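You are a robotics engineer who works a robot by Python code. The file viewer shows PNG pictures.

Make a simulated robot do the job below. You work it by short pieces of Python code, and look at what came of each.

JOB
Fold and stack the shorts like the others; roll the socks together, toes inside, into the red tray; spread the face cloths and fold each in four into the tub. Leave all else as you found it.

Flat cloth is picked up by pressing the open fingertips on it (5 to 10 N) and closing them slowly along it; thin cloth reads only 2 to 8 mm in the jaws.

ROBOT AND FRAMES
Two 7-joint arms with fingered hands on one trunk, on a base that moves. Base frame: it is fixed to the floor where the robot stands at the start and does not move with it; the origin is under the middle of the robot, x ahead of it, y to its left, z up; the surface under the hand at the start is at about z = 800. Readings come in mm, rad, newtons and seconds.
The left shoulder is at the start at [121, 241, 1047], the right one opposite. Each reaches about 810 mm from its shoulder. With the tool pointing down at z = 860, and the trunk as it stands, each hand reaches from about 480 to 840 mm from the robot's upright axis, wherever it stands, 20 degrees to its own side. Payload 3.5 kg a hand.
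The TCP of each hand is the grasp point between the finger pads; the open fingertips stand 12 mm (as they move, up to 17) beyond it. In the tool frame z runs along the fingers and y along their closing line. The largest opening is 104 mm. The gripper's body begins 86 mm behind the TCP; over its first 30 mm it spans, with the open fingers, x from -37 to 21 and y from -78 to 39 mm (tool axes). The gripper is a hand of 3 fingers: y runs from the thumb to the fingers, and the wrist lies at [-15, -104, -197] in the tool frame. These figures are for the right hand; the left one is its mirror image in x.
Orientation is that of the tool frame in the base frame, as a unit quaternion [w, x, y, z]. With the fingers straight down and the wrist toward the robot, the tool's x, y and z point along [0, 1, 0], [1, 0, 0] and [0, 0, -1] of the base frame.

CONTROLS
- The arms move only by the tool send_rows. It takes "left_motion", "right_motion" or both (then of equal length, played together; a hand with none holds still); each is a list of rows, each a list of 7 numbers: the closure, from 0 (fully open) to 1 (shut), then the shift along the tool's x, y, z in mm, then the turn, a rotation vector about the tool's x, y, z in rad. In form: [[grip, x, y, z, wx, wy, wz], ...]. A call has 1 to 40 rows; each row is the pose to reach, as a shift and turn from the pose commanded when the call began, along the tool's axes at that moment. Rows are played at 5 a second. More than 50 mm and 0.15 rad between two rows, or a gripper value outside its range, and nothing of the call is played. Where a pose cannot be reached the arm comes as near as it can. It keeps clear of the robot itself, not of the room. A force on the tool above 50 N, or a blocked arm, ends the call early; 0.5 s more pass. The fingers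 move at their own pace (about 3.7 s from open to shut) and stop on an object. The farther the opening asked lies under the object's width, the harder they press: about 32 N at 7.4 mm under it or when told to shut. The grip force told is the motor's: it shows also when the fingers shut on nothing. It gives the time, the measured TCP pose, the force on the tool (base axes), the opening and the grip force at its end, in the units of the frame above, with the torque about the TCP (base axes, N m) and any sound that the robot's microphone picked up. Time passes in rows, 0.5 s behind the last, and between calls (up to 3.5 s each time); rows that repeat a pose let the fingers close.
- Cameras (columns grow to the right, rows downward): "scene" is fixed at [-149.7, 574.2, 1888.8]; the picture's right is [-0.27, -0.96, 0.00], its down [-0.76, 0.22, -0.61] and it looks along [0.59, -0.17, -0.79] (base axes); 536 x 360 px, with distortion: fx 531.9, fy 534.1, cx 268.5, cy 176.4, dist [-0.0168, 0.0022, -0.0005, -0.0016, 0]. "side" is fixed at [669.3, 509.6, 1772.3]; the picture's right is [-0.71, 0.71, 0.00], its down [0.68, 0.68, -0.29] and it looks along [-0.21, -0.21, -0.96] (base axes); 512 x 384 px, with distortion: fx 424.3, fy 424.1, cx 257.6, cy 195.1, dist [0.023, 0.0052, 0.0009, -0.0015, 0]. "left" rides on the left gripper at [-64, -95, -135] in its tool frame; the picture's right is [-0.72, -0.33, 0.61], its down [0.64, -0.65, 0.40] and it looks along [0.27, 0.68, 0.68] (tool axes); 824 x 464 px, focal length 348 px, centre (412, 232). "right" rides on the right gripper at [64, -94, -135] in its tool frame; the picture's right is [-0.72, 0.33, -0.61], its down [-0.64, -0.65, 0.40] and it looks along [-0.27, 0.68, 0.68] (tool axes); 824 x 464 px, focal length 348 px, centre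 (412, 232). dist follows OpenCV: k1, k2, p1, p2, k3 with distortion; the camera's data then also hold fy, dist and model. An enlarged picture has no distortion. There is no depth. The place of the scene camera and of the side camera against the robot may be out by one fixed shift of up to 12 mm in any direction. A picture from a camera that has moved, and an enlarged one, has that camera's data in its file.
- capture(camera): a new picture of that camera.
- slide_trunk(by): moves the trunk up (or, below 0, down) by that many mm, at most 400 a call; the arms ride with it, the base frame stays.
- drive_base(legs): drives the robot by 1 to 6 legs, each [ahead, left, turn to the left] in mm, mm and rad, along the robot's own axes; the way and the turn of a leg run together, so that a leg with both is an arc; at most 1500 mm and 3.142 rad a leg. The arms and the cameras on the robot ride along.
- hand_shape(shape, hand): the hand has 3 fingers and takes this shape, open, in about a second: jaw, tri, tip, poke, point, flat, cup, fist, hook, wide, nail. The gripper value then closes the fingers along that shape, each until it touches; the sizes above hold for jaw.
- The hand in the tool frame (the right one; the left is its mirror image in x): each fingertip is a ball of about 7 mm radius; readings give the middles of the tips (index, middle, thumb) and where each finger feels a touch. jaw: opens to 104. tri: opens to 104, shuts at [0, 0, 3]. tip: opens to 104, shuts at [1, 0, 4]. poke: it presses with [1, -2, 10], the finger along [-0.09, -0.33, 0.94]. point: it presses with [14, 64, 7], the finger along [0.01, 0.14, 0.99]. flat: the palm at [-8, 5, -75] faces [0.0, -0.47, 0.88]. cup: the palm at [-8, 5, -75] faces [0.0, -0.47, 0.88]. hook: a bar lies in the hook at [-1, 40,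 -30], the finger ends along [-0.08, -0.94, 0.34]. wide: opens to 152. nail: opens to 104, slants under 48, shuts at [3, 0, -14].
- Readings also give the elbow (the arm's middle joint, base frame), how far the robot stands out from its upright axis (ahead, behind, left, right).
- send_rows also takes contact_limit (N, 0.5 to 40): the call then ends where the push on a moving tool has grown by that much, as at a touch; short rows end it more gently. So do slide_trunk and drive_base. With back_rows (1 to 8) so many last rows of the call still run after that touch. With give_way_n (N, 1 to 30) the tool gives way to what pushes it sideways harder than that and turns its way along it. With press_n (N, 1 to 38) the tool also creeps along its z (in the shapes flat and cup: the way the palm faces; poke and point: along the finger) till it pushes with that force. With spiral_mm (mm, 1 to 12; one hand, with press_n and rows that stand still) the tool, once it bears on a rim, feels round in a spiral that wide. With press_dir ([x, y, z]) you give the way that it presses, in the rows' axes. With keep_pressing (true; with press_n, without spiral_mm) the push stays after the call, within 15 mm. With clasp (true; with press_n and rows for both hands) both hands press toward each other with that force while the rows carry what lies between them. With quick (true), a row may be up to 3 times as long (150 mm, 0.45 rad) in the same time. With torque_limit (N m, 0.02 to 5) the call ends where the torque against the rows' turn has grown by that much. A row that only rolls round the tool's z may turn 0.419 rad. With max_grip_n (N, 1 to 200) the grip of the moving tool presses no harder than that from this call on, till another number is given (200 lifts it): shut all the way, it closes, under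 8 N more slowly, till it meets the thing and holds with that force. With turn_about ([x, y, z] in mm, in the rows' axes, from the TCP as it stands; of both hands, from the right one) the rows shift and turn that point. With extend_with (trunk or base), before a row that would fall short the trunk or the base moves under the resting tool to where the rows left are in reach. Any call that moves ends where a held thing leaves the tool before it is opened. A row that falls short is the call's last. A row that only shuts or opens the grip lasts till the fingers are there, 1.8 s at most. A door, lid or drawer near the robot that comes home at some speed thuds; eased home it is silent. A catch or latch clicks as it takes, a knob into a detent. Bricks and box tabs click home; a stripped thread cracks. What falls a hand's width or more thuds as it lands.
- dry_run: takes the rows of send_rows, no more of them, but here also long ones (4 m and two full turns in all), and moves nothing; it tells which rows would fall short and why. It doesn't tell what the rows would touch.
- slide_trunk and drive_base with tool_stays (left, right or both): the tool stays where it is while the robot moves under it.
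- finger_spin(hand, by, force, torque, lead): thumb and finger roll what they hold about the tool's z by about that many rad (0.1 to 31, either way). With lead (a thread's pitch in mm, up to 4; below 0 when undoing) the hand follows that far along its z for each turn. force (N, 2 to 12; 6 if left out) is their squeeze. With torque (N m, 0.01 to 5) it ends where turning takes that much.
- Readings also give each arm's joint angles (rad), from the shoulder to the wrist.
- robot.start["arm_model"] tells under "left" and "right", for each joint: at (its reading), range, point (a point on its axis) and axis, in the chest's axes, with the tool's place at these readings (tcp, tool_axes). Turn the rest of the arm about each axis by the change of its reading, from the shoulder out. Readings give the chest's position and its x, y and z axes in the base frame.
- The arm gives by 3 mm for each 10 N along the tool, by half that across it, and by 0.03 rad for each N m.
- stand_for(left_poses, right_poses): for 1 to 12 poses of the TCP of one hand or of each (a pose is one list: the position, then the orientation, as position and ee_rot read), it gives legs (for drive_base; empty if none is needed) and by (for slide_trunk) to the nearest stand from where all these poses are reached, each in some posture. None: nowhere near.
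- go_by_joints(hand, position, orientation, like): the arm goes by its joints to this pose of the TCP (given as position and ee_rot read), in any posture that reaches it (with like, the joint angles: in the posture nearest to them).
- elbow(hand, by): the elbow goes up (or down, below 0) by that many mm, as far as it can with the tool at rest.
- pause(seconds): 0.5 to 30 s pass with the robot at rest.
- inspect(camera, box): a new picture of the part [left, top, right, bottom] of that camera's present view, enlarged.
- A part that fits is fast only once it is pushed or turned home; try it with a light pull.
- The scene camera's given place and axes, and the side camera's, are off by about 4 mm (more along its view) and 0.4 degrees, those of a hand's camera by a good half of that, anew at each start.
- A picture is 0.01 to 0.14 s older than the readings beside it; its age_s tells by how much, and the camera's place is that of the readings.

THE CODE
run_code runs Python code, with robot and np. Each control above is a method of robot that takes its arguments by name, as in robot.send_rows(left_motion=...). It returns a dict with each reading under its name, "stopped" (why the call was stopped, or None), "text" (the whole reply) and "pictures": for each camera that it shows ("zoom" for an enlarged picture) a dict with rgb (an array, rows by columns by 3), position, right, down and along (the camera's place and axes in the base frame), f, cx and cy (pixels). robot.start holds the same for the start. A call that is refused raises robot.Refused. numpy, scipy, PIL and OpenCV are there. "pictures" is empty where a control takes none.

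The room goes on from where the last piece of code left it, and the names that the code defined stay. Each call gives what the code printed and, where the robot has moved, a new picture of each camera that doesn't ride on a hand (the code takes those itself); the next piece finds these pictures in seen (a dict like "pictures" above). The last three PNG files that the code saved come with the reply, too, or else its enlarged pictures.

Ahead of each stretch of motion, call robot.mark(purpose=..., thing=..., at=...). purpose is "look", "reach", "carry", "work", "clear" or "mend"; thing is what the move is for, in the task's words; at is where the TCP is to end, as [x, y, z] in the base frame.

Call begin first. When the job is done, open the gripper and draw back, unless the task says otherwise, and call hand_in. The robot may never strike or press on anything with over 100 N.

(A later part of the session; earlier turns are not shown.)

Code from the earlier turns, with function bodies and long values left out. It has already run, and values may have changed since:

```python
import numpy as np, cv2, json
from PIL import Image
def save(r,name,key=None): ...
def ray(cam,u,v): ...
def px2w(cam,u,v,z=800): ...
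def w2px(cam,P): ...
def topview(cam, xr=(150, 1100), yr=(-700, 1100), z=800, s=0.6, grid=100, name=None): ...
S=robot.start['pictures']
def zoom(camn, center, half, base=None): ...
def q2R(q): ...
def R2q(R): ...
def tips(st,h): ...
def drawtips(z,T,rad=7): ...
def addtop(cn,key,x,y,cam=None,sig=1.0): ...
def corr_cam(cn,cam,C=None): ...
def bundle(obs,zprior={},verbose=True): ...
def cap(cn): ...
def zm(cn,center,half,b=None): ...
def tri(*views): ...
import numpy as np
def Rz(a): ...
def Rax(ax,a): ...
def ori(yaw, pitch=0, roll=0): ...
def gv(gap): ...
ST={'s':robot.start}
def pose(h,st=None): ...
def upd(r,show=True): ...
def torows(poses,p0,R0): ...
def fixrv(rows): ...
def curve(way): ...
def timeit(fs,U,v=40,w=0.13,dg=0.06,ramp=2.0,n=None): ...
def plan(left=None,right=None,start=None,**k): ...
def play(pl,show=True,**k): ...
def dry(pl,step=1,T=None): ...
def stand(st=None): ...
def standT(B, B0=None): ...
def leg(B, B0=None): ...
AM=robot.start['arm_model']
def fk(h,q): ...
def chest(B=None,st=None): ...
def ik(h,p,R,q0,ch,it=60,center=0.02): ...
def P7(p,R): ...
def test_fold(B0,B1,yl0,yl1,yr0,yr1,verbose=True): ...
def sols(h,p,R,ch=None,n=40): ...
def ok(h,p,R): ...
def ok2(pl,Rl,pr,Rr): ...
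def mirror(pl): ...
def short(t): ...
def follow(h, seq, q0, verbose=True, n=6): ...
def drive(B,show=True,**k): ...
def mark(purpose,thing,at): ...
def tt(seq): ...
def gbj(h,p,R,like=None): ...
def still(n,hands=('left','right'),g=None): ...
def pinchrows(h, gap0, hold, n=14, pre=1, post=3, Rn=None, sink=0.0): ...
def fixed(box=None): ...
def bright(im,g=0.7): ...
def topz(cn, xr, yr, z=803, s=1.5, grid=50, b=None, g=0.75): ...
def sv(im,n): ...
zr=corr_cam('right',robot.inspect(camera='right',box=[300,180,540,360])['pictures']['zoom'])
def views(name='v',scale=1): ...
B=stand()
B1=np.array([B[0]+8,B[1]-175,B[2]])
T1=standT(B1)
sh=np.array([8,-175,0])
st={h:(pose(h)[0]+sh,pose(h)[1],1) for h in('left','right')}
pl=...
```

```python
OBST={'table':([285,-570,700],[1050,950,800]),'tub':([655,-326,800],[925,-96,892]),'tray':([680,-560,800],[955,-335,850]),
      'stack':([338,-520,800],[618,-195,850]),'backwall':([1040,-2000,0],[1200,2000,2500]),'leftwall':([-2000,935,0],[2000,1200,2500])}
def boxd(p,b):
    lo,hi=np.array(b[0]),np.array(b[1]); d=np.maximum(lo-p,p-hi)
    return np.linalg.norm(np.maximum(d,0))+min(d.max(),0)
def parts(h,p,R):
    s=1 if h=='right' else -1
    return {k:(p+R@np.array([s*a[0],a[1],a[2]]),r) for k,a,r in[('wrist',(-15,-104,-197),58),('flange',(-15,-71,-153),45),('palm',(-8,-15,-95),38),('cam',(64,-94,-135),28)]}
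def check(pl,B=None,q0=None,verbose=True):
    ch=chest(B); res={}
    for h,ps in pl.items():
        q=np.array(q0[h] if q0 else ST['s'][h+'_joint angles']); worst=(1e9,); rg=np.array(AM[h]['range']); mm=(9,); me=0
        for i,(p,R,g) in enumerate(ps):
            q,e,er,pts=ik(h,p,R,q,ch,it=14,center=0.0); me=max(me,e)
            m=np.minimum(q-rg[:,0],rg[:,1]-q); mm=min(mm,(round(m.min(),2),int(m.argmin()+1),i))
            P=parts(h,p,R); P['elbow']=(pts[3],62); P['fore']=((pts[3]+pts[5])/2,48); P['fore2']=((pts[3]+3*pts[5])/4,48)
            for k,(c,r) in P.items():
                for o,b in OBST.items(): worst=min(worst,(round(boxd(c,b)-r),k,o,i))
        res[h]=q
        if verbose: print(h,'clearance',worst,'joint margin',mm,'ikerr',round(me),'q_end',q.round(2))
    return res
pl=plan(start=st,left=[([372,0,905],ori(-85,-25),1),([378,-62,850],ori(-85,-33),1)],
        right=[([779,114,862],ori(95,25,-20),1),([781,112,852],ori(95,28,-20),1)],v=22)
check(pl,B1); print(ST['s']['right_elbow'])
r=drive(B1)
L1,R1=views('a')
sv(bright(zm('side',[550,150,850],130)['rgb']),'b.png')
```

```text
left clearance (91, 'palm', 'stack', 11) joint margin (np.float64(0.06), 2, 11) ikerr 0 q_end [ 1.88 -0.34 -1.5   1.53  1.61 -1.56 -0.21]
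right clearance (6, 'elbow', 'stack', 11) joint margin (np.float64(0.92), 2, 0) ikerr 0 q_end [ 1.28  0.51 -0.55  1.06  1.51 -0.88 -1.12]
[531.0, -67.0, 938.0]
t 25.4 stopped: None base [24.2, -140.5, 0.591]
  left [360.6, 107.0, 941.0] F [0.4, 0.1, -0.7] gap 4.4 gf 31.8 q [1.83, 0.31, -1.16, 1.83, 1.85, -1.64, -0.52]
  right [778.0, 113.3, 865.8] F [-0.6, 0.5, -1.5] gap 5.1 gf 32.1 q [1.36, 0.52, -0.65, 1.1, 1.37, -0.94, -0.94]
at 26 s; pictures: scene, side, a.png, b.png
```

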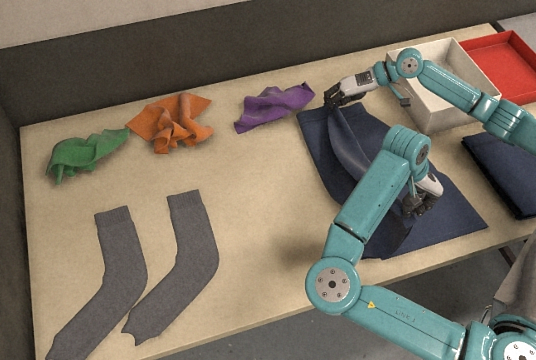

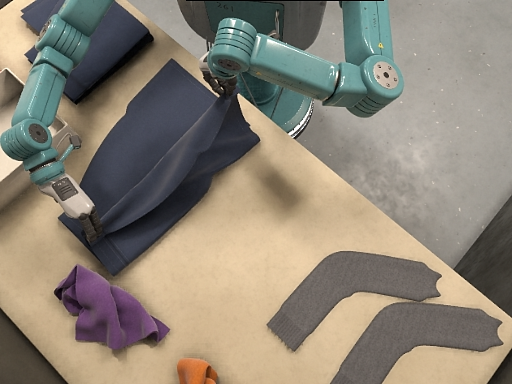

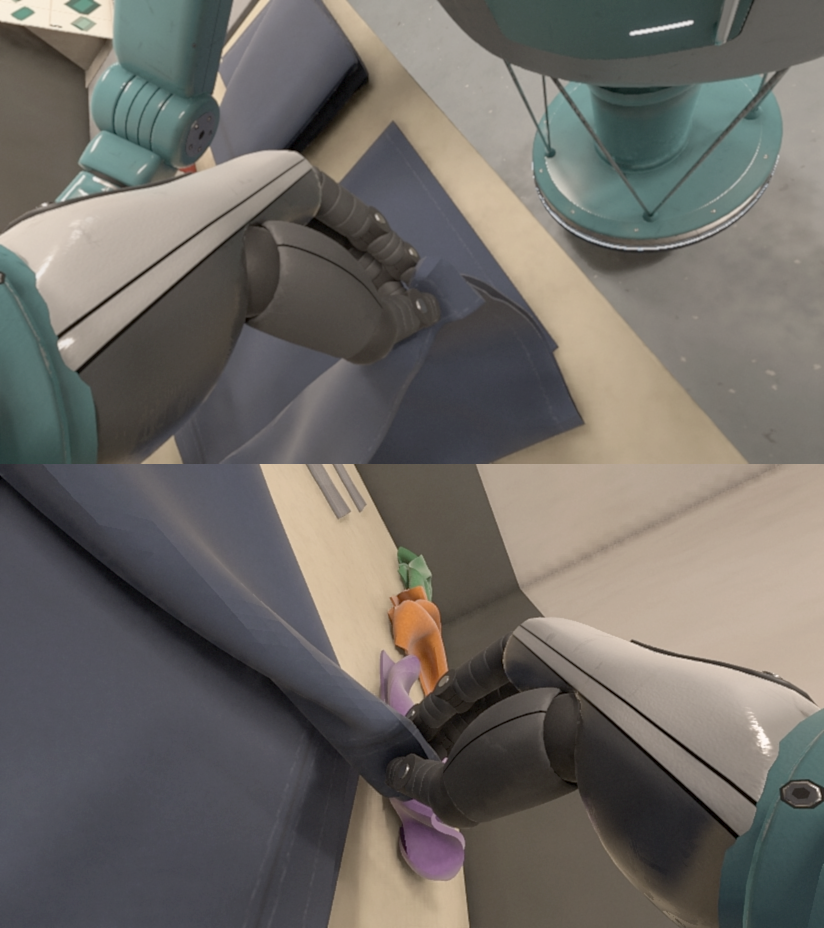

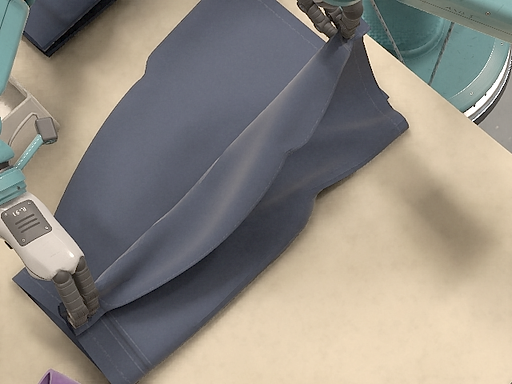

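```python
sv(topz('side',(270,880),(-200,320),z=806),'a.png'); sv(topz('scene',(270,880),(-200,320),z=806),'b.png')
zs=zm('scene',[780,130,840],55); zd=zm('side',[780,130,840],55)
im=np.zeros((384,1048,3),np.uint8); im[:zs['rgb'].shape[0],:536]=bright(zs['rgb'],.6); im[:,536:]=bright(zd['rgb'],.6); sv(im,'c.png')
```

```text
at 26 s; pictures: a.png, b.png, c.png
```

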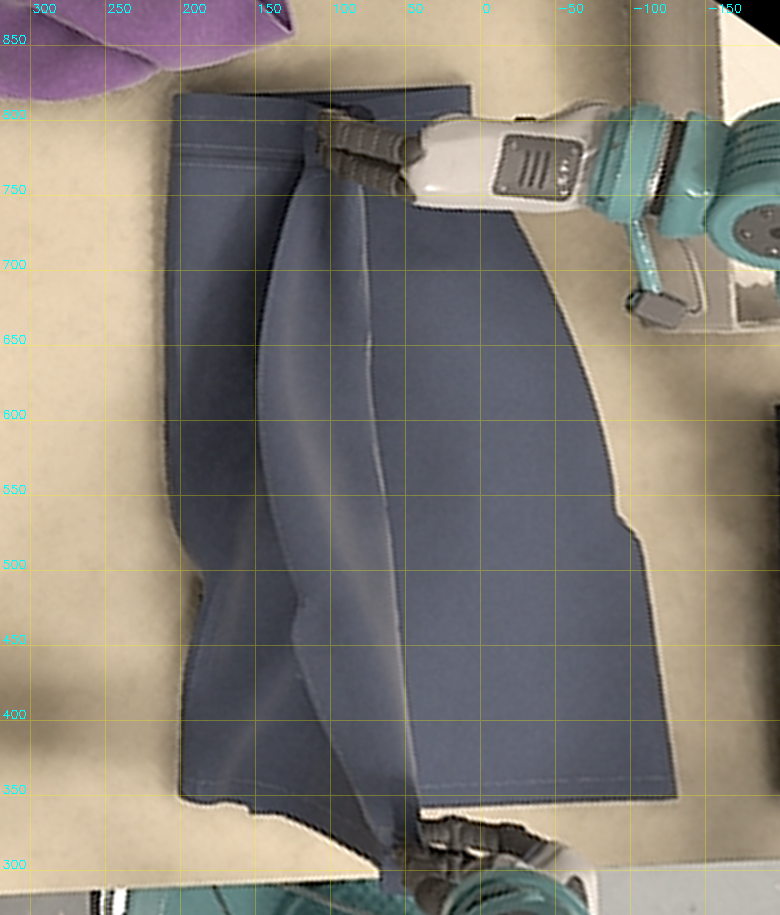

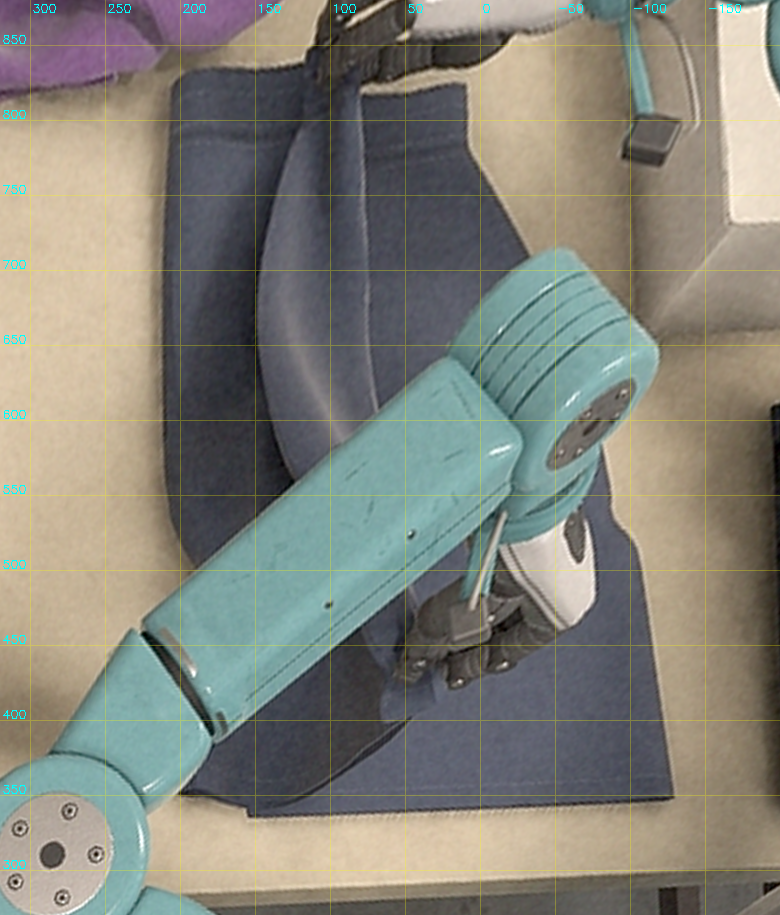

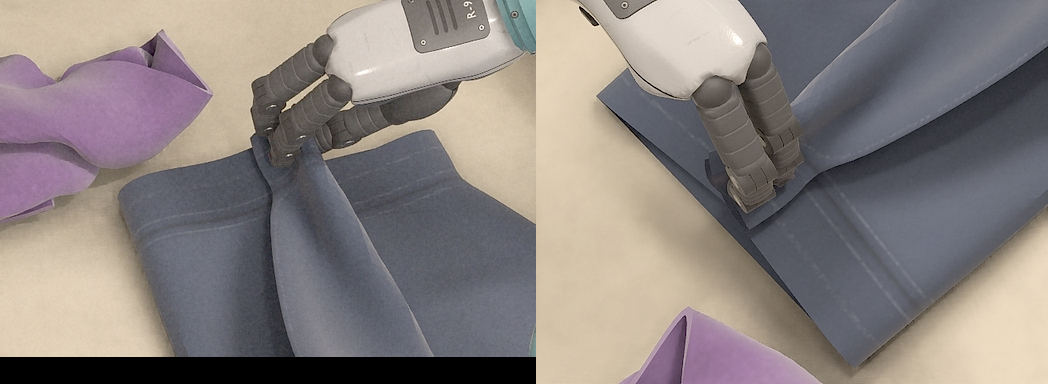

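```python
pl=plan(left=[([372,20,905],ori(-85,-26),1),([378,-38,850],ori(-85,-34),1)],
        right=[([779,112,864],ori(94,25,-20),1),([780,110,860],ori(94,27,-20),1)],v=22)
check(pl); print(short(dry(pl)))
r=play(pl)
L1,R1=views('a')
sv(topz('side',(270,880),(-200,320),z=806),'b.png'); sv(topz('scene',(270,880),(-200,320),z=806),'c.png')
```

```text
left clearance (99, 'palm', 'table', 9) joint margin (np.float64(0.13), 2, 9) ikerr 0 q_end [ 1.88 -0.27 -1.5   1.59  1.6  -1.58 -0.22]
right clearance (9, 'elbow', 'stack', 9) joint margin (np.float64(0.92), 2, 0) ikerr 0 q_end [ 1.29  0.53 -0.58  1.1   1.46 -0.88 -1.04]
every row is in reach
t 28.1 stopped: None base [24.2, -141.0, 0.591]
  left [378.3, -38.5, 850.1] F [-0.6, -0.4, -0.3] gap 4.1 gf 31.8 q [1.97, -0.26, -1.58, 1.59, 1.7, -1.48, -0.22]
  right [780.0, 109.6, 859.8] F [-0.4, 0.9, -2.0] gap 5.1 gf 31.7 q [1.28, 0.53, -0.57, 1.1, 1.46, -0.87, -1.04]
   > left joints allow a turn about the tool's z of: [0.524, -0.524]
   > right joints allow a turn about the tool's z of: [1.92, -0.524]
at 28 s; pictures: scene, side, a.png, b.png, c.png
```

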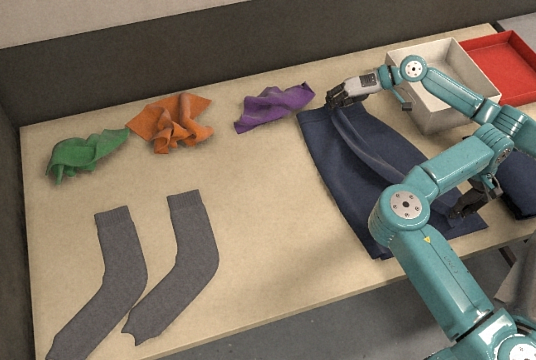

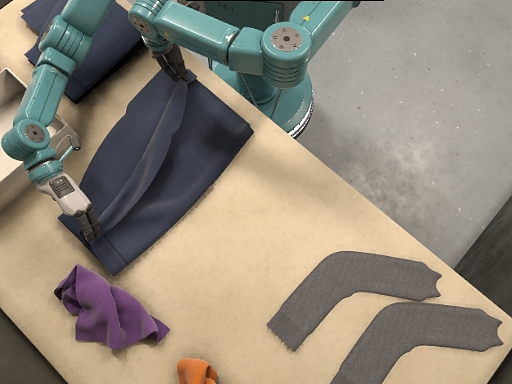

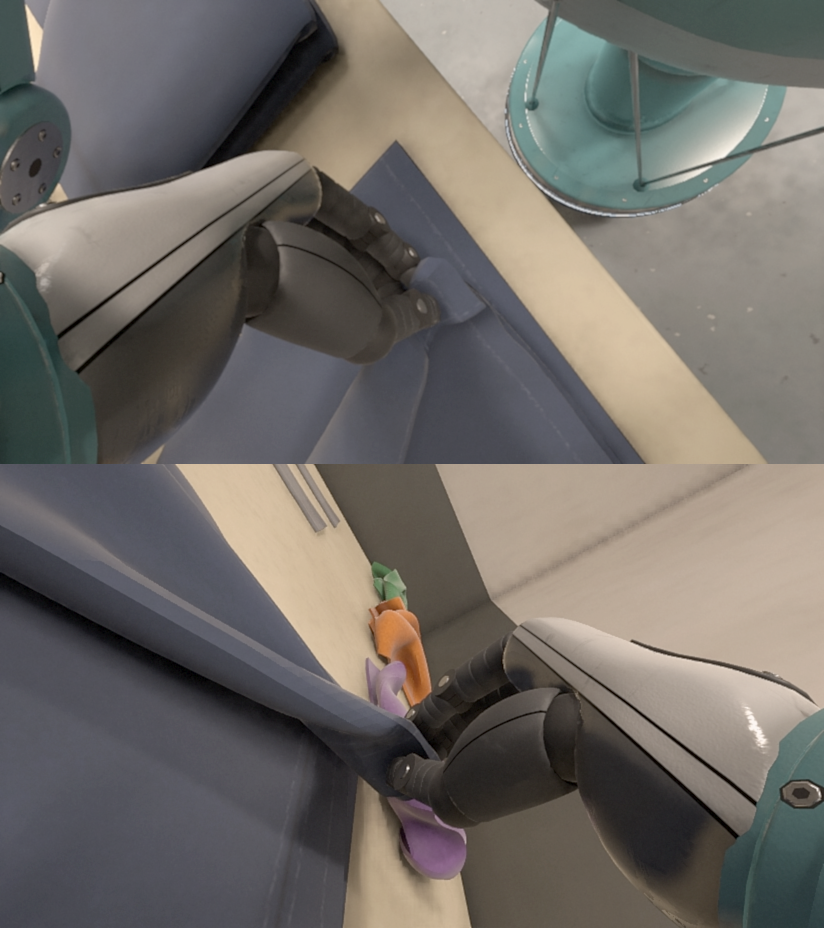

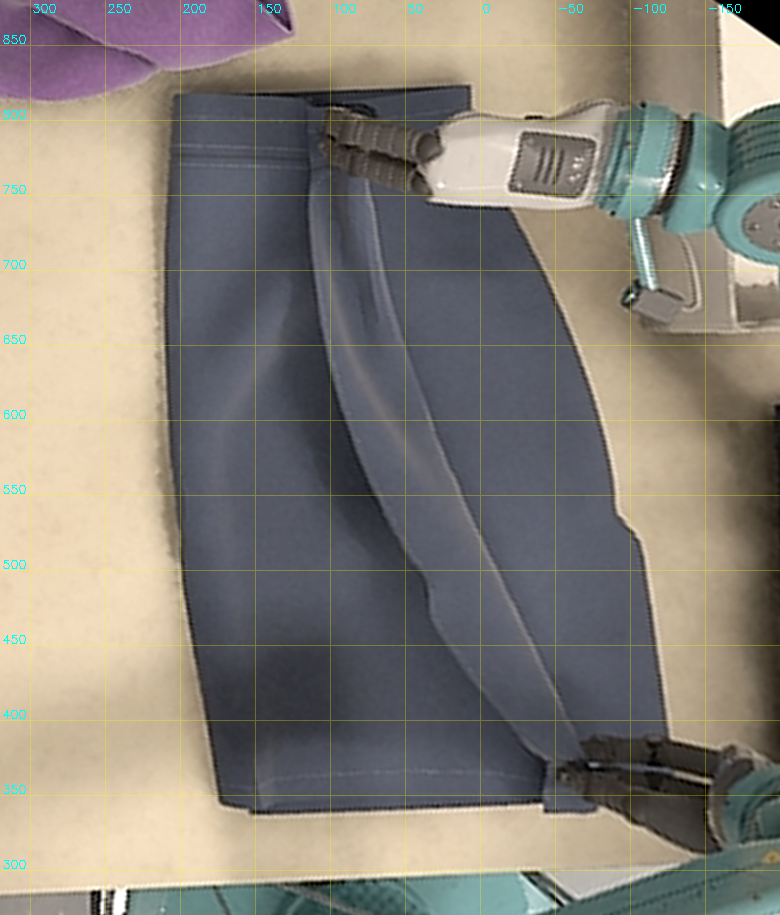

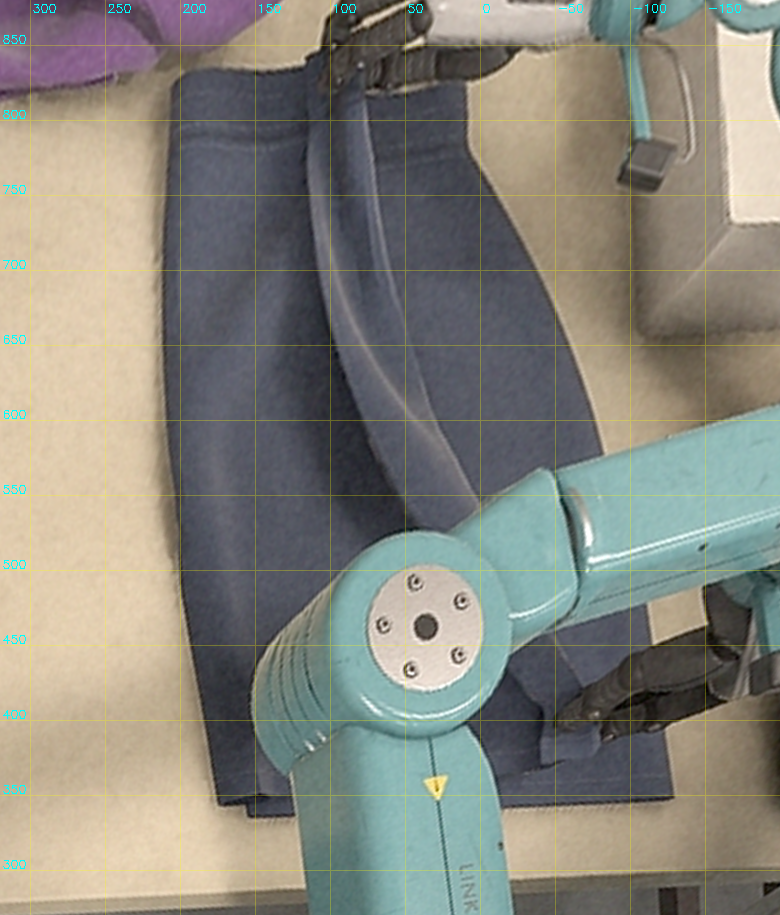

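```python
pl=plan(left=[([374,-60,848],ori(-85,-34),1)],right=[([780,109,858],ori(94,27,-20),1)],v=12)
print(short(dry(pl)))
r=play(pl)
mark('clear','shorts',[374,-65,900])
pl={h:[(pose(h)[0],pose(h)[1],g) for g in np.linspace(0.9,gv(70),7)] for h in('left','right')}
r=play(pl)
L1,R1=views('a')
sv(topz('side',(270,880),(-200,320),z=806),'b.png'); sv(topz('scene',(270,880),(-200,320),z=806),'c.png')
```

```text
every row is in reach
t 29.2 stopped: None base [24.2, -141.0, 0.591]
  left [373.9, -60.1, 847.9] F [1.1, 0.3, -0.2] gap 4.1 gf 31.7 q [1.97, -0.33, -1.58, 1.56, 1.69, -1.48, -0.19]
  right [779.3, 108.5, 858.2] F [-1.2, 0.3, -2.1] gap 5.1 gf 31.7 q [1.28, 0.53, -0.57, 1.11, 1.46, -0.87, -1.04]
   > left joints allow a turn about the tool's z of: [0.349, -0.524]
   > right joints allow a turn about the tool's z of: [1.745, -0.524]
t 33.5 stopped: None base [24.2, -141.0, 0.591]
  left [373.7, -60.0, 848.2] F [-0.8, -0.3, -0.1] gap 68.8 gf 0.1 q [1.97, -0.32, -1.58, 1.56, 1.69, -1.48, -0.19]
  right [779.6, 108.7, 858.4] F [0.4, 1.0, -1.8] gap 69.9 gf 0.1 q [1.28, 0.53, -0.57, 1.11, 1.46, -0.87, -1.04]
   > left joints allow a turn about the tool's z of: [0.349, -0.524]
   > right joints allow a turn about the tool's z of: [1.745, -0.524]
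at 34 s; pictures: scene, side, a.png, b.png, c.png
```

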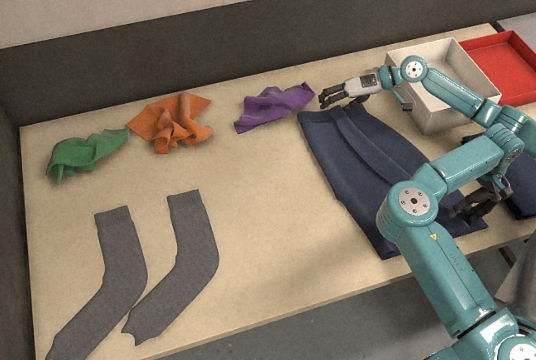

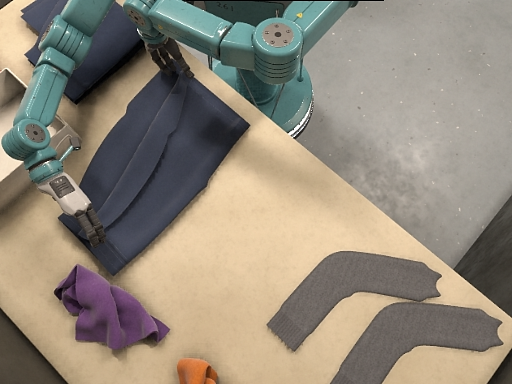

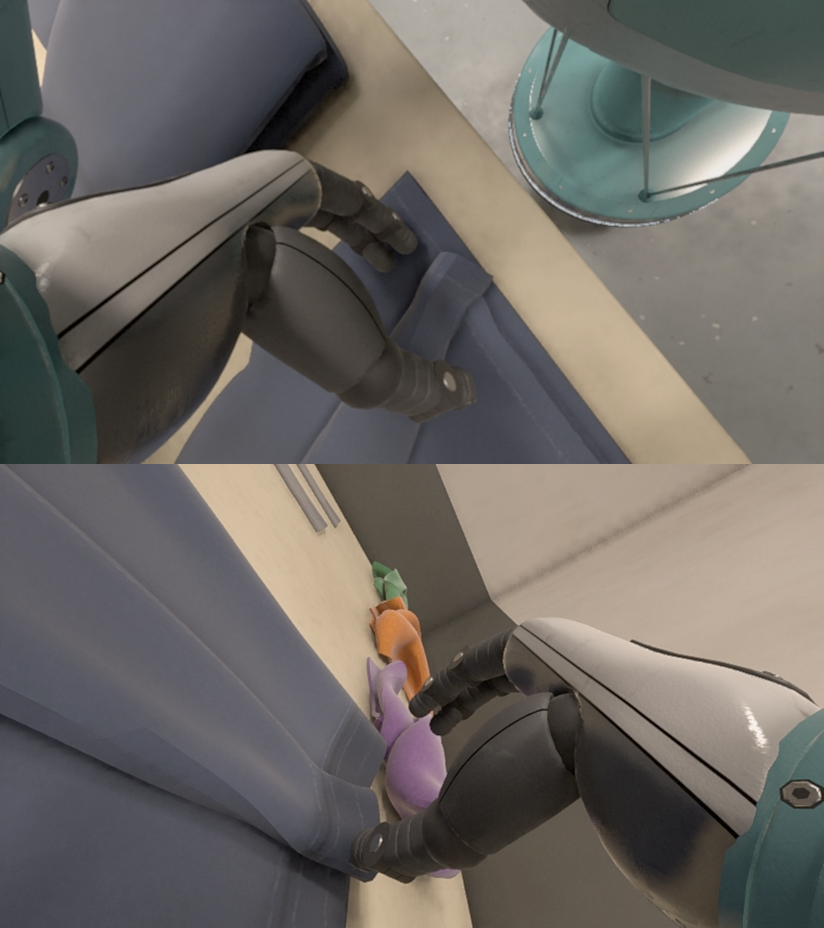

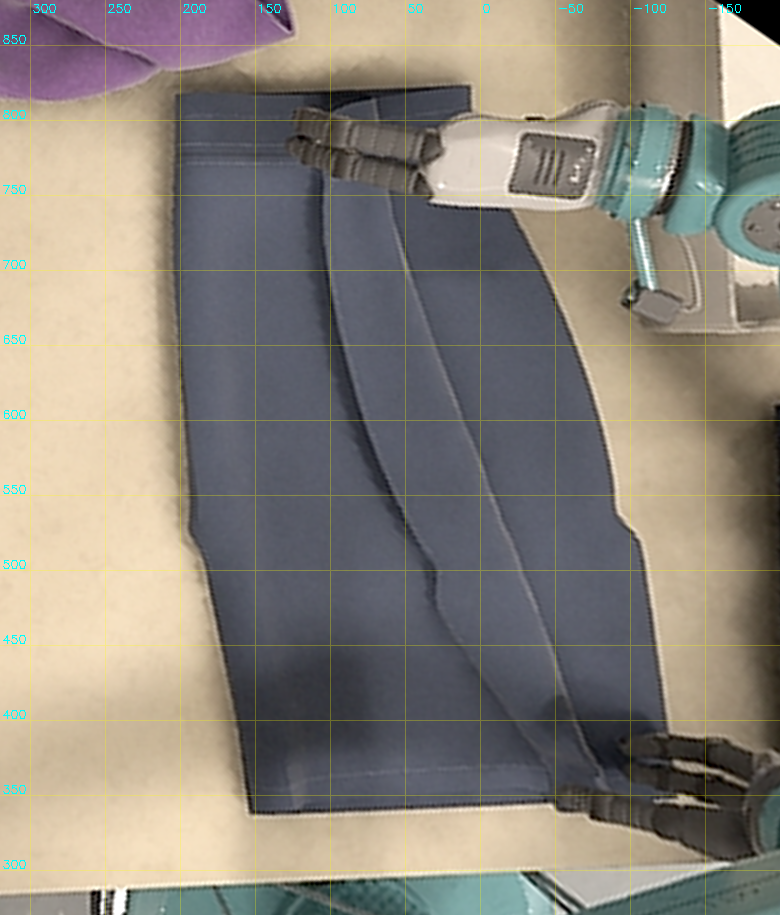

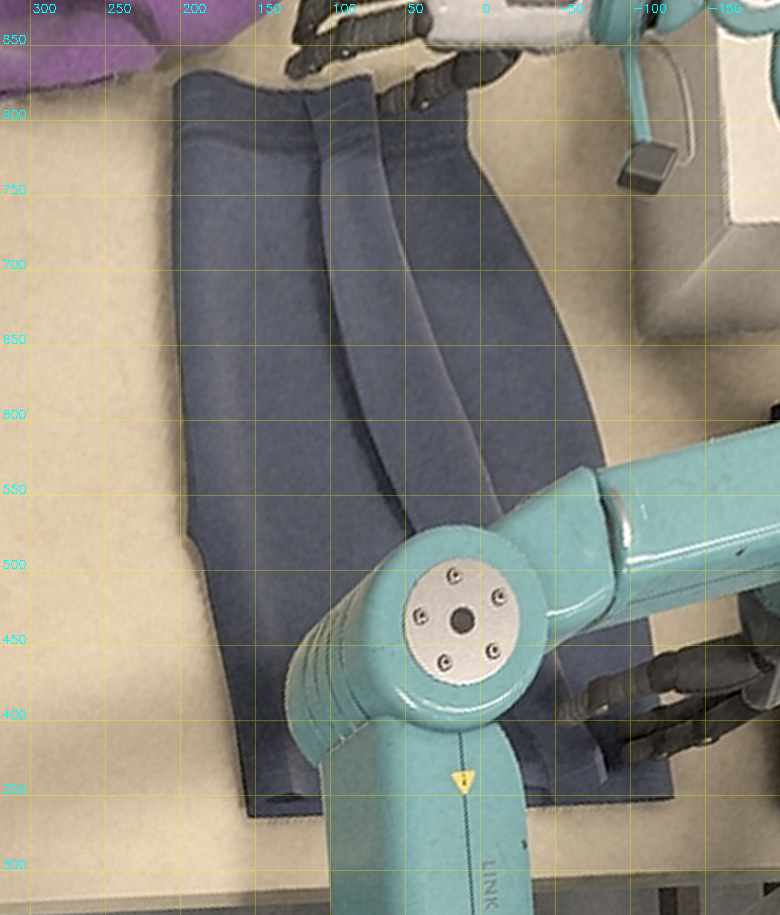

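```python
zr=corr_cam('right',robot.inspect(camera='right',box=[0,0,480,464])['pictures']['zoom'])
zl=corr_cam('left',robot.inspect(camera='left',box=[300,200,620,464])['pictures']['zoom'])
sv(np.vstack([bright(zr['rgb'],.55),bright(zl['rgb'],.55)]),'a.png')
zs=zm('scene',[680,60,820],60); zd=zm('side',[600,40,820],80)
def pair(zs,zd,g=.6,k=1):
    a=bright(zs['rgb'],g); b=bright(zd['rgb'],g)
    im=np.zeros((max(a.shape[0],b.shape[0]),a.shape[1]+b.shape[1],3),np.uint8); im[:a.shape[0],:a.shape[1]]=a; im[:b.shape[0],a.shape[1]:]=b
    return im if k==1 else cv2.resize(im,None,fx=k,fy=k,interpolation=cv2.INTER_CUBIC)
sv(pair(zs,zd,k=1.4),'b.png')
```

```text
at 34 s; pictures: a.png, b.png
```

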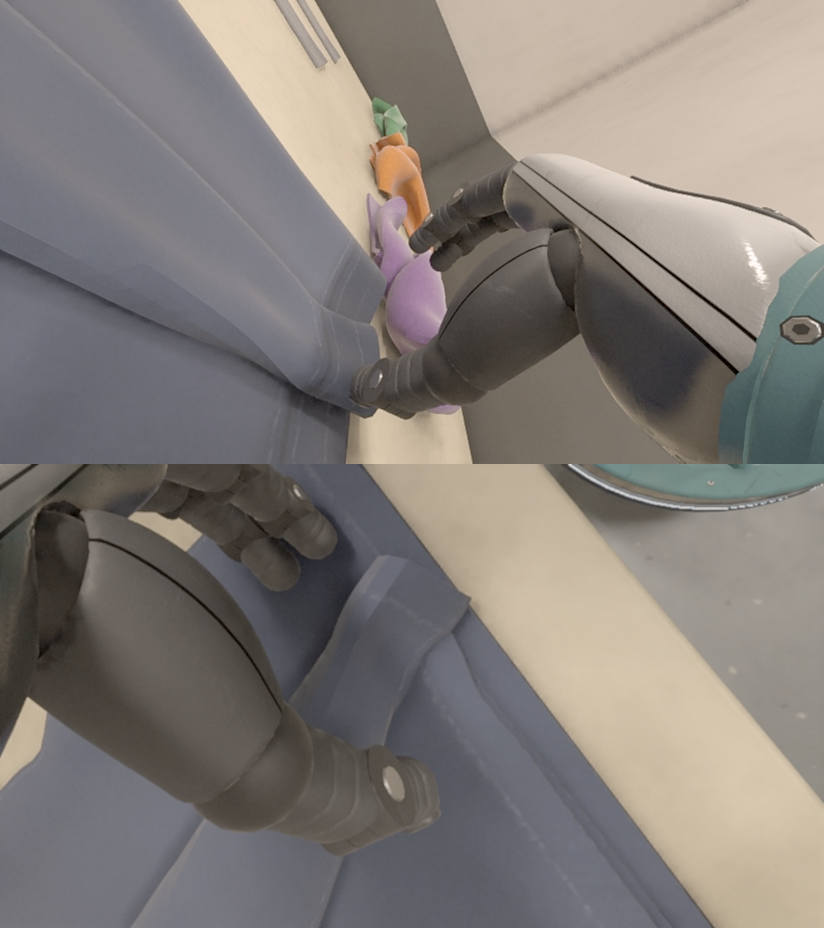

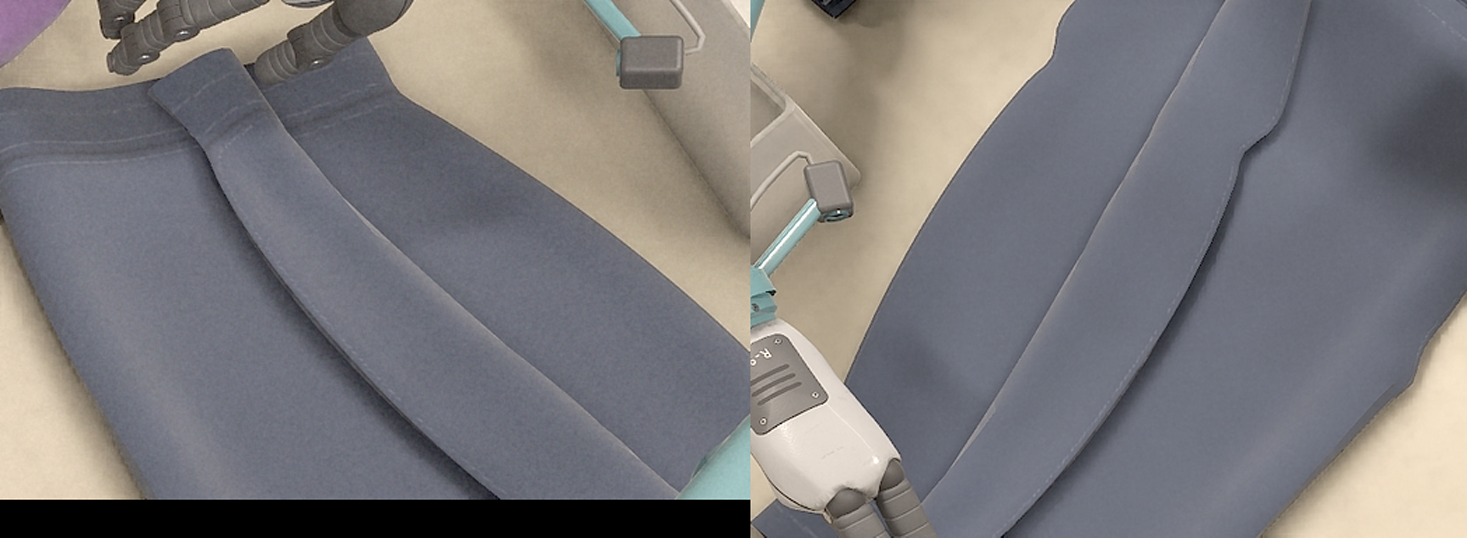

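```python
print('strip waist corner',tri((zs,152/1.4,91/1.4),(R1,319,302)))
print('strip waist fold top',tri((zs,232/1.4,49/1.4),(R1,372,412)))
print('strip hem corner',px2w(zl,470,598-464,815),px2w(zl,470,598-464,825))
# heights by matching the edge between the two fixed cameras
eS=[(215,178),(262,262),(330,343),(410,422),(480,483)]
eD=np.array([(1243,150),(1228,205),(1200,268),(1160,340),(1110,415),(1060,478),(1005,535)],float); eD[:,0]-=750.4
for z in(805,810,815,820,825,830):
    a=px2w(zs,np.array(eS)[:,0]/1.4,np.array(eS)[:,1]/1.4,z); b=px2w(zd,eD[:,0]/1.4,eD[:,1]/1.4,z)
    print(z,[(int(p[0]),int(p[1]),round(float(np.interp(p[0],b[:,0],b[:,1])-p[1]),1)) for p in a])
print(b.round())
```

```text
strip waist corner (array([778.7, 126.1, 821.2]), [14.7, 14.7])
strip waist fold top (array([810.4,  79.5, 823.7]), [0.6, 0.6])
strip hem corner [342.67268924 -48.70485832 815.        ] [340.95024043 -49.38414865 825.        ]
805 [(754, 106, -0.1), (701, 104, -0.6), (650, 92, 1.8), (600, 76, 3.4), (562, 60, 4.4)]
810 [(750, 108, -0.2), (697, 106, -1.0), (646, 94, 0.6), (597, 78, 1.9), (559, 63, 2.5)]
815 [(745, 110, -0.3), (693, 108, -1.4), (643, 97, -0.6), (593, 80, 0.3), (556, 65, 0.5)]
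820 [(741, 112, -0.4), (689, 110, -2.1), (639, 99, -1.7), (590, 83, -1.2), (552, 67, -1.4)]
825 [(737, 114, -0.5), (685, 112, -2.9), (635, 101, -2.9), (586, 85, -2.7), (549, 70, -3.4)]
830 [(733, 117, -0.5), (681, 114, -3.7), (631, 103, -4.1), (583, 87, -4.3), (546, 72, -5.3)]
[[503.  41. 830.]
 [530.  60. 830.]
 [565.  76. 830.]
 [607.  92. 830.]
 [652. 105. 830.]
 [692. 113. 830.]
 [731. 117. 830.]]
at 34 s; pictures: none, as the robot has not moved
```

```python
TIPO={('right','f'):np.array([-2.7,58.8,3.5]),('right','t'):np.array([-.5,-59.3,2.7]),('left','f'):np.array([1.9,58.6,3.2]),('left','t'):np.array([.5,-59,2.1])}
def attip(h,which,p,R,g=0): return (np.array(p,float)-R@TIPO[h,which],R,g)
Rr=ori(95,-14,-6); Rl=ori(-80,22,0)
pl=plan(right=[([740,100,890],ori(94,10,-15),0.15),attip('right','f',[612,114,845],Rr),attip('right','f',[612,110,815],Rr)],
        left=[([390,-50,885],ori(-84,-10),0.15),attip('left','t',[451,42,845],Rl),attip('left','t',[452,38,815],Rl)],v=[35,35,25,10])
st={h:pl[h][-1] for h in pl}
pl2=plan(start=st,right=[attip('right','f',[614,92,813.5],Rr),attip('right','f',[622,20,813.5],Rr),attip('right','f',[630,-38,817],Rr)],
        left=[attip('left','t',[455,20,813.5],Rl),attip('left','t',[465,-40,813.5],Rl),attip('left','t',[472,-90,817],Rl)],v=14)
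full={h:pl[h]+pl2[h] for h in pl}
print(len(pl['left']),len(pl2['left'])); check(full); print(short(dry(full)))
```

```text
13 13
left clearance (80, 'elbow', 'table', 20) joint margin (np.float64(0.1), 2, 0) ikerr 0 q_end [ 1.47 -0.17 -1.33  1.34  1.74 -0.92 -0.73]
right clearance (9, 'palm', 'tub', 25) joint margin (np.float64(0.42), 6, 9) ikerr 0 q_end [ 1.26  1.03 -0.78  1.86  1.43 -1.49 -0.43]
every row is in reach
at 34 s; pictures: scene, side
```

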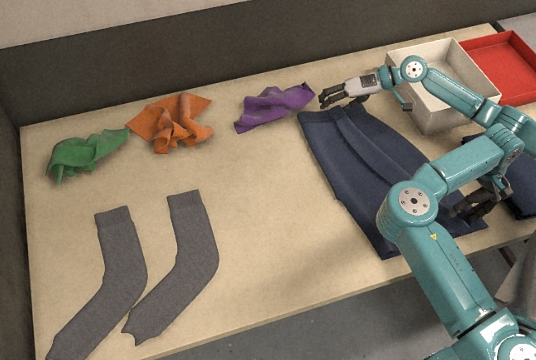

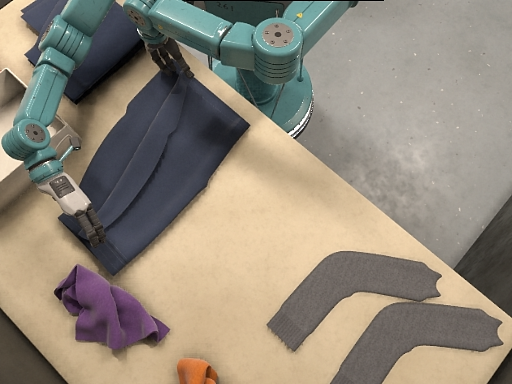

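```python
Rr=ori(91,-14,-6); Rl=ori(-80,22,0)
mark('mend','shorts (turn over the folded-back side seam)',attip('right','f',[616,-40,817],Rr)[0])
pl=plan(right=[([735,100,890],ori(93,10,-15),0.15),attip('right','f',[600,110,845],Rr),attip('right','f',[600,104,814],Rr),attip('right','f',[604,62,813],Rr)],
        left=[([390,-50,885],ori(-84,-10),0.15),attip('left','t',[441,34,845],Rl),attip('left','t',[442,29,814],Rl),attip('left','t',[449,-8,813],Rl)],v=[35,35,25,10,10])
r=play(pl)
L1,R1=views('a')
zs=zm('scene',[600,40,820],60); zd=zm('side',[540,20,820],80); sv(pair(zs,zd,k=1.4),'b.png')
```

```text
t 37.3 stopped: None base [24.2, -141.0, 0.591]
  left [457.4, -60.6, 836.7] F [0.6, 0.9, 0.2] gap 99.4 gf 0.0 q [1.51, 0.09, -1.37, 1.53, 1.9, -0.9, -0.81]
  right [602.2, 5.3, 830.2] F [0.0, 1.0, 0.9] gap 100.5 gf 0.0 q [1.37, 0.74, -0.89, 1.79, 1.24, -1.55, -0.18]
   > left joints allow a turn about the tool's z of: [1.222, -0.349]
   > right joints allow a turn about the tool's z of: [0.873, -2.618]
at 37 s; pictures: scene, side, a.png, b.png
```

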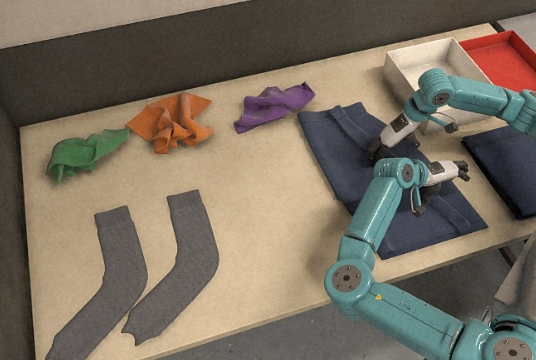

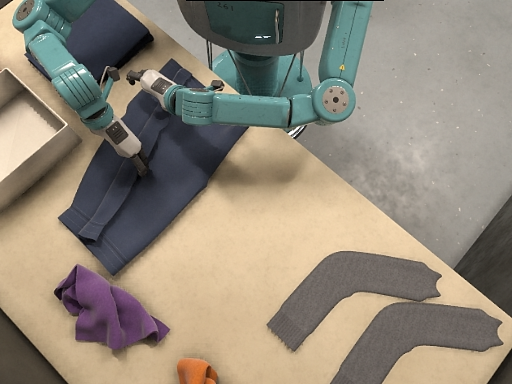

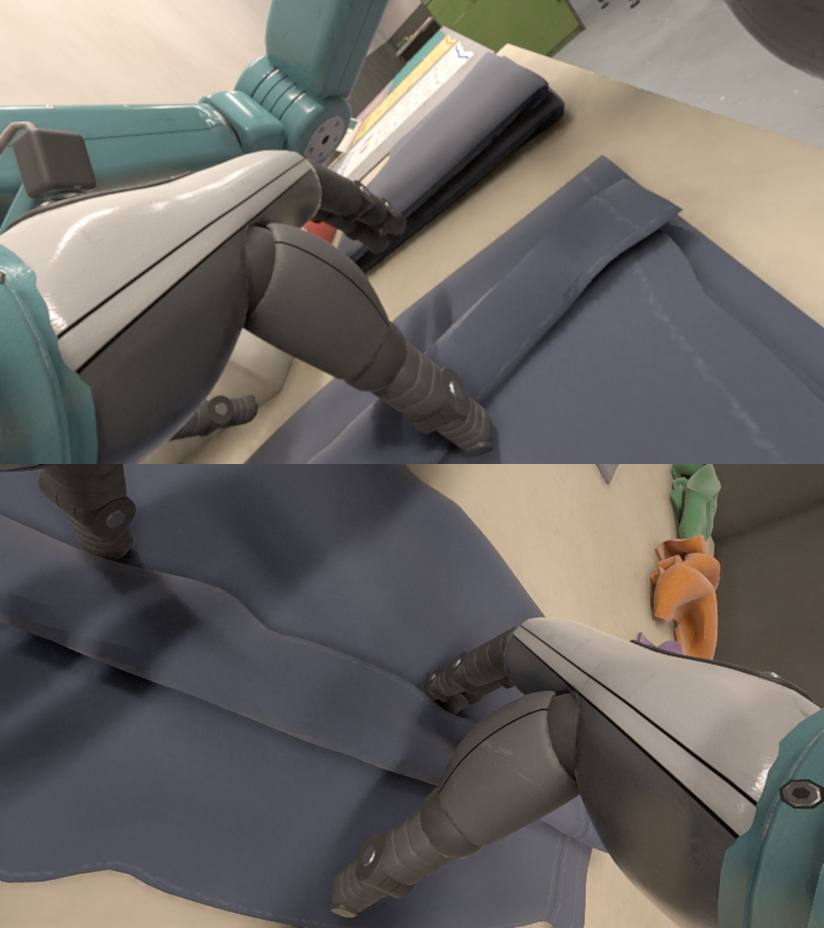

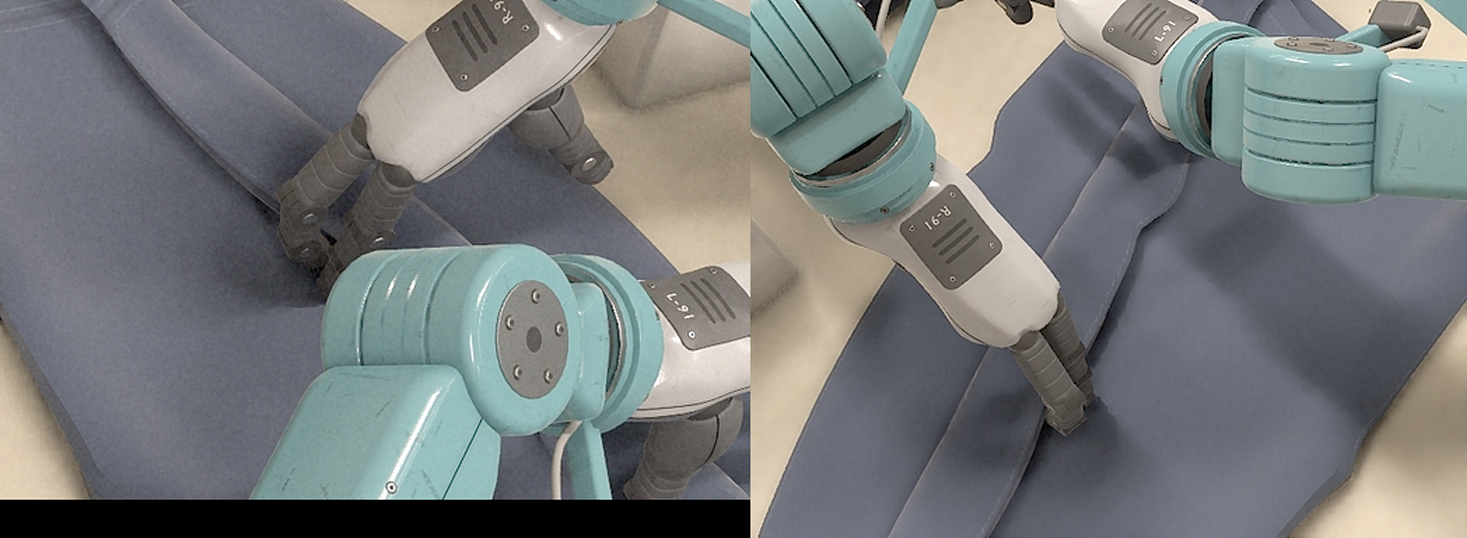

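```python
sv(topz('side',(270,880),(-200,320),z=810),'b.png'); sv(topz('scene',(270,880),(-200,320),z=810),'c.png')
zr=corr_cam('right',robot.inspect(camera='right',box=[330,170,530,282])['pictures']['zoom'])
zl=corr_cam('left',robot.inspect(camera='left',box=[370,330,610,464])['pictures']['zoom'])
sv(np.vstack([bright(zr['rgb'],.55),bright(zl['rgb'],.55)]),'a.png')
```

```text
at 37 s; pictures: b.png, c.png, a.png
```

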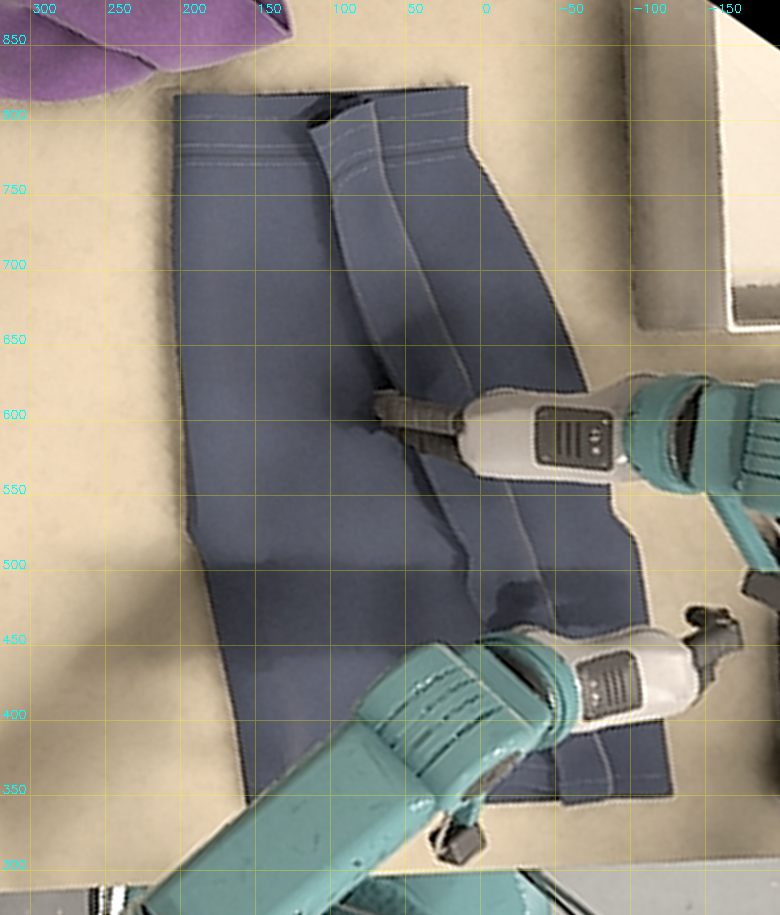

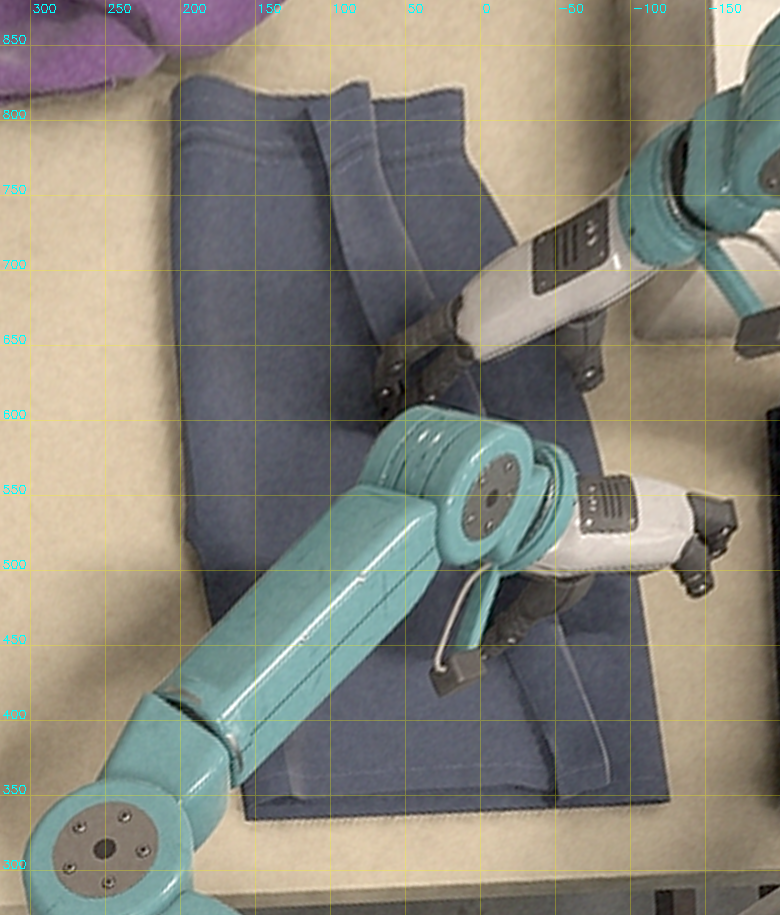

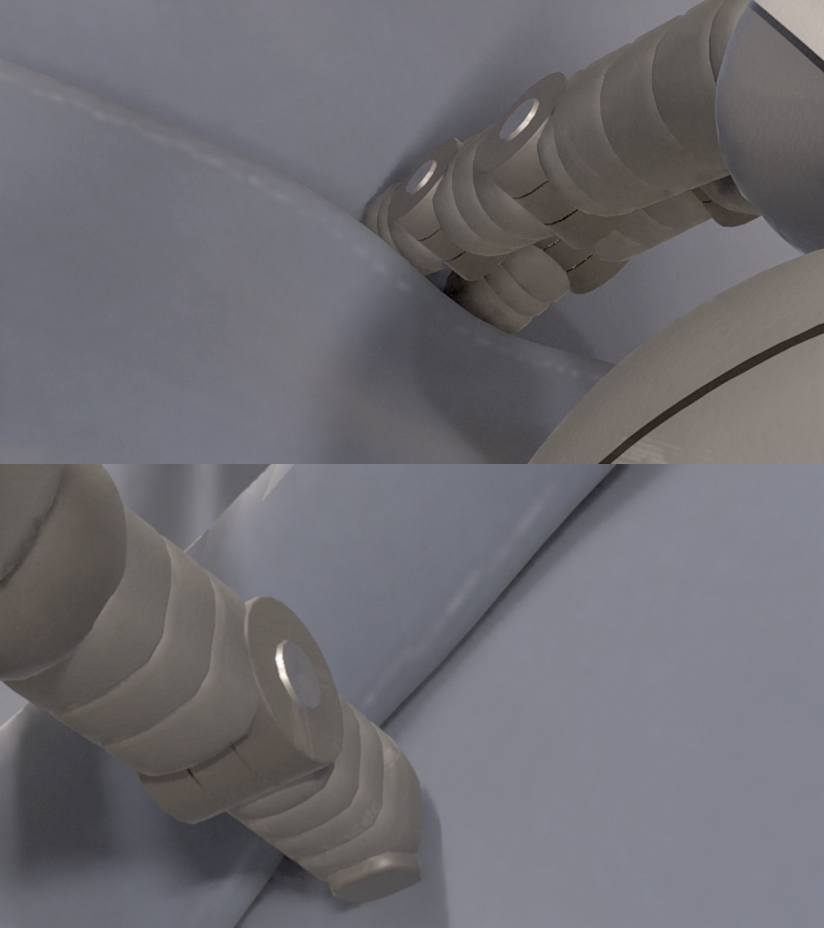

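```python
pl=plan(right=[attip('right','f',[610,10,813],Rr),attip('right','f',[614,-52,814],Rr)],
        left=[attip('left','t',[458,-55,813],Rl),attip('left','t',[464,-100,814],Rl)],v=12)
check(pl); print(short(dry(pl)))
r=play(pl)
L1,R1=views('a')
sv(topz('side',(270,880),(-200,320),z=810),'b.png'); sv(topz('scene',(270,880),(-200,320),z=810),'c.png')
```

```text
left clearance (78, 'palm', 'stack', 11) joint margin (np.float64(0.24), 2, 10) ikerr 0 q_end [ 1.54 -0.16 -1.43  1.37  1.82 -0.81 -0.71]
right clearance (19, 'palm', 'tub', 11) joint margin (np.float64(0.46), 6, 0) ikerr 0 q_end [ 1.21  1.11 -0.76  1.98  1.42 -1.46 -0.31]
every row is in reach
t 40.0 stopped: None base [25.0, -140.7, 0.592]
  left [473.1, -153.6, 837.9] F [0.4, 1.1, -0.1] gap 94.5 gf 0.1 q [1.58, -0.16, -1.48, 1.38, 1.88, -0.76, -0.72]
  right [612.2, -108.3, 831.3] F [0.0, 0.5, 0.6] gap 100.5 gf 0.1 q [1.2, 1.11, -0.75, 1.99, 1.41, -1.46, -0.3]
   > left joints allow a turn about the tool's z of: [0.524, -0.175]
   > right joints allow a turn about the tool's z of: [1.047, -2.967]
at 42 s; pictures: scene, side, a.png, b.png, c.png
```

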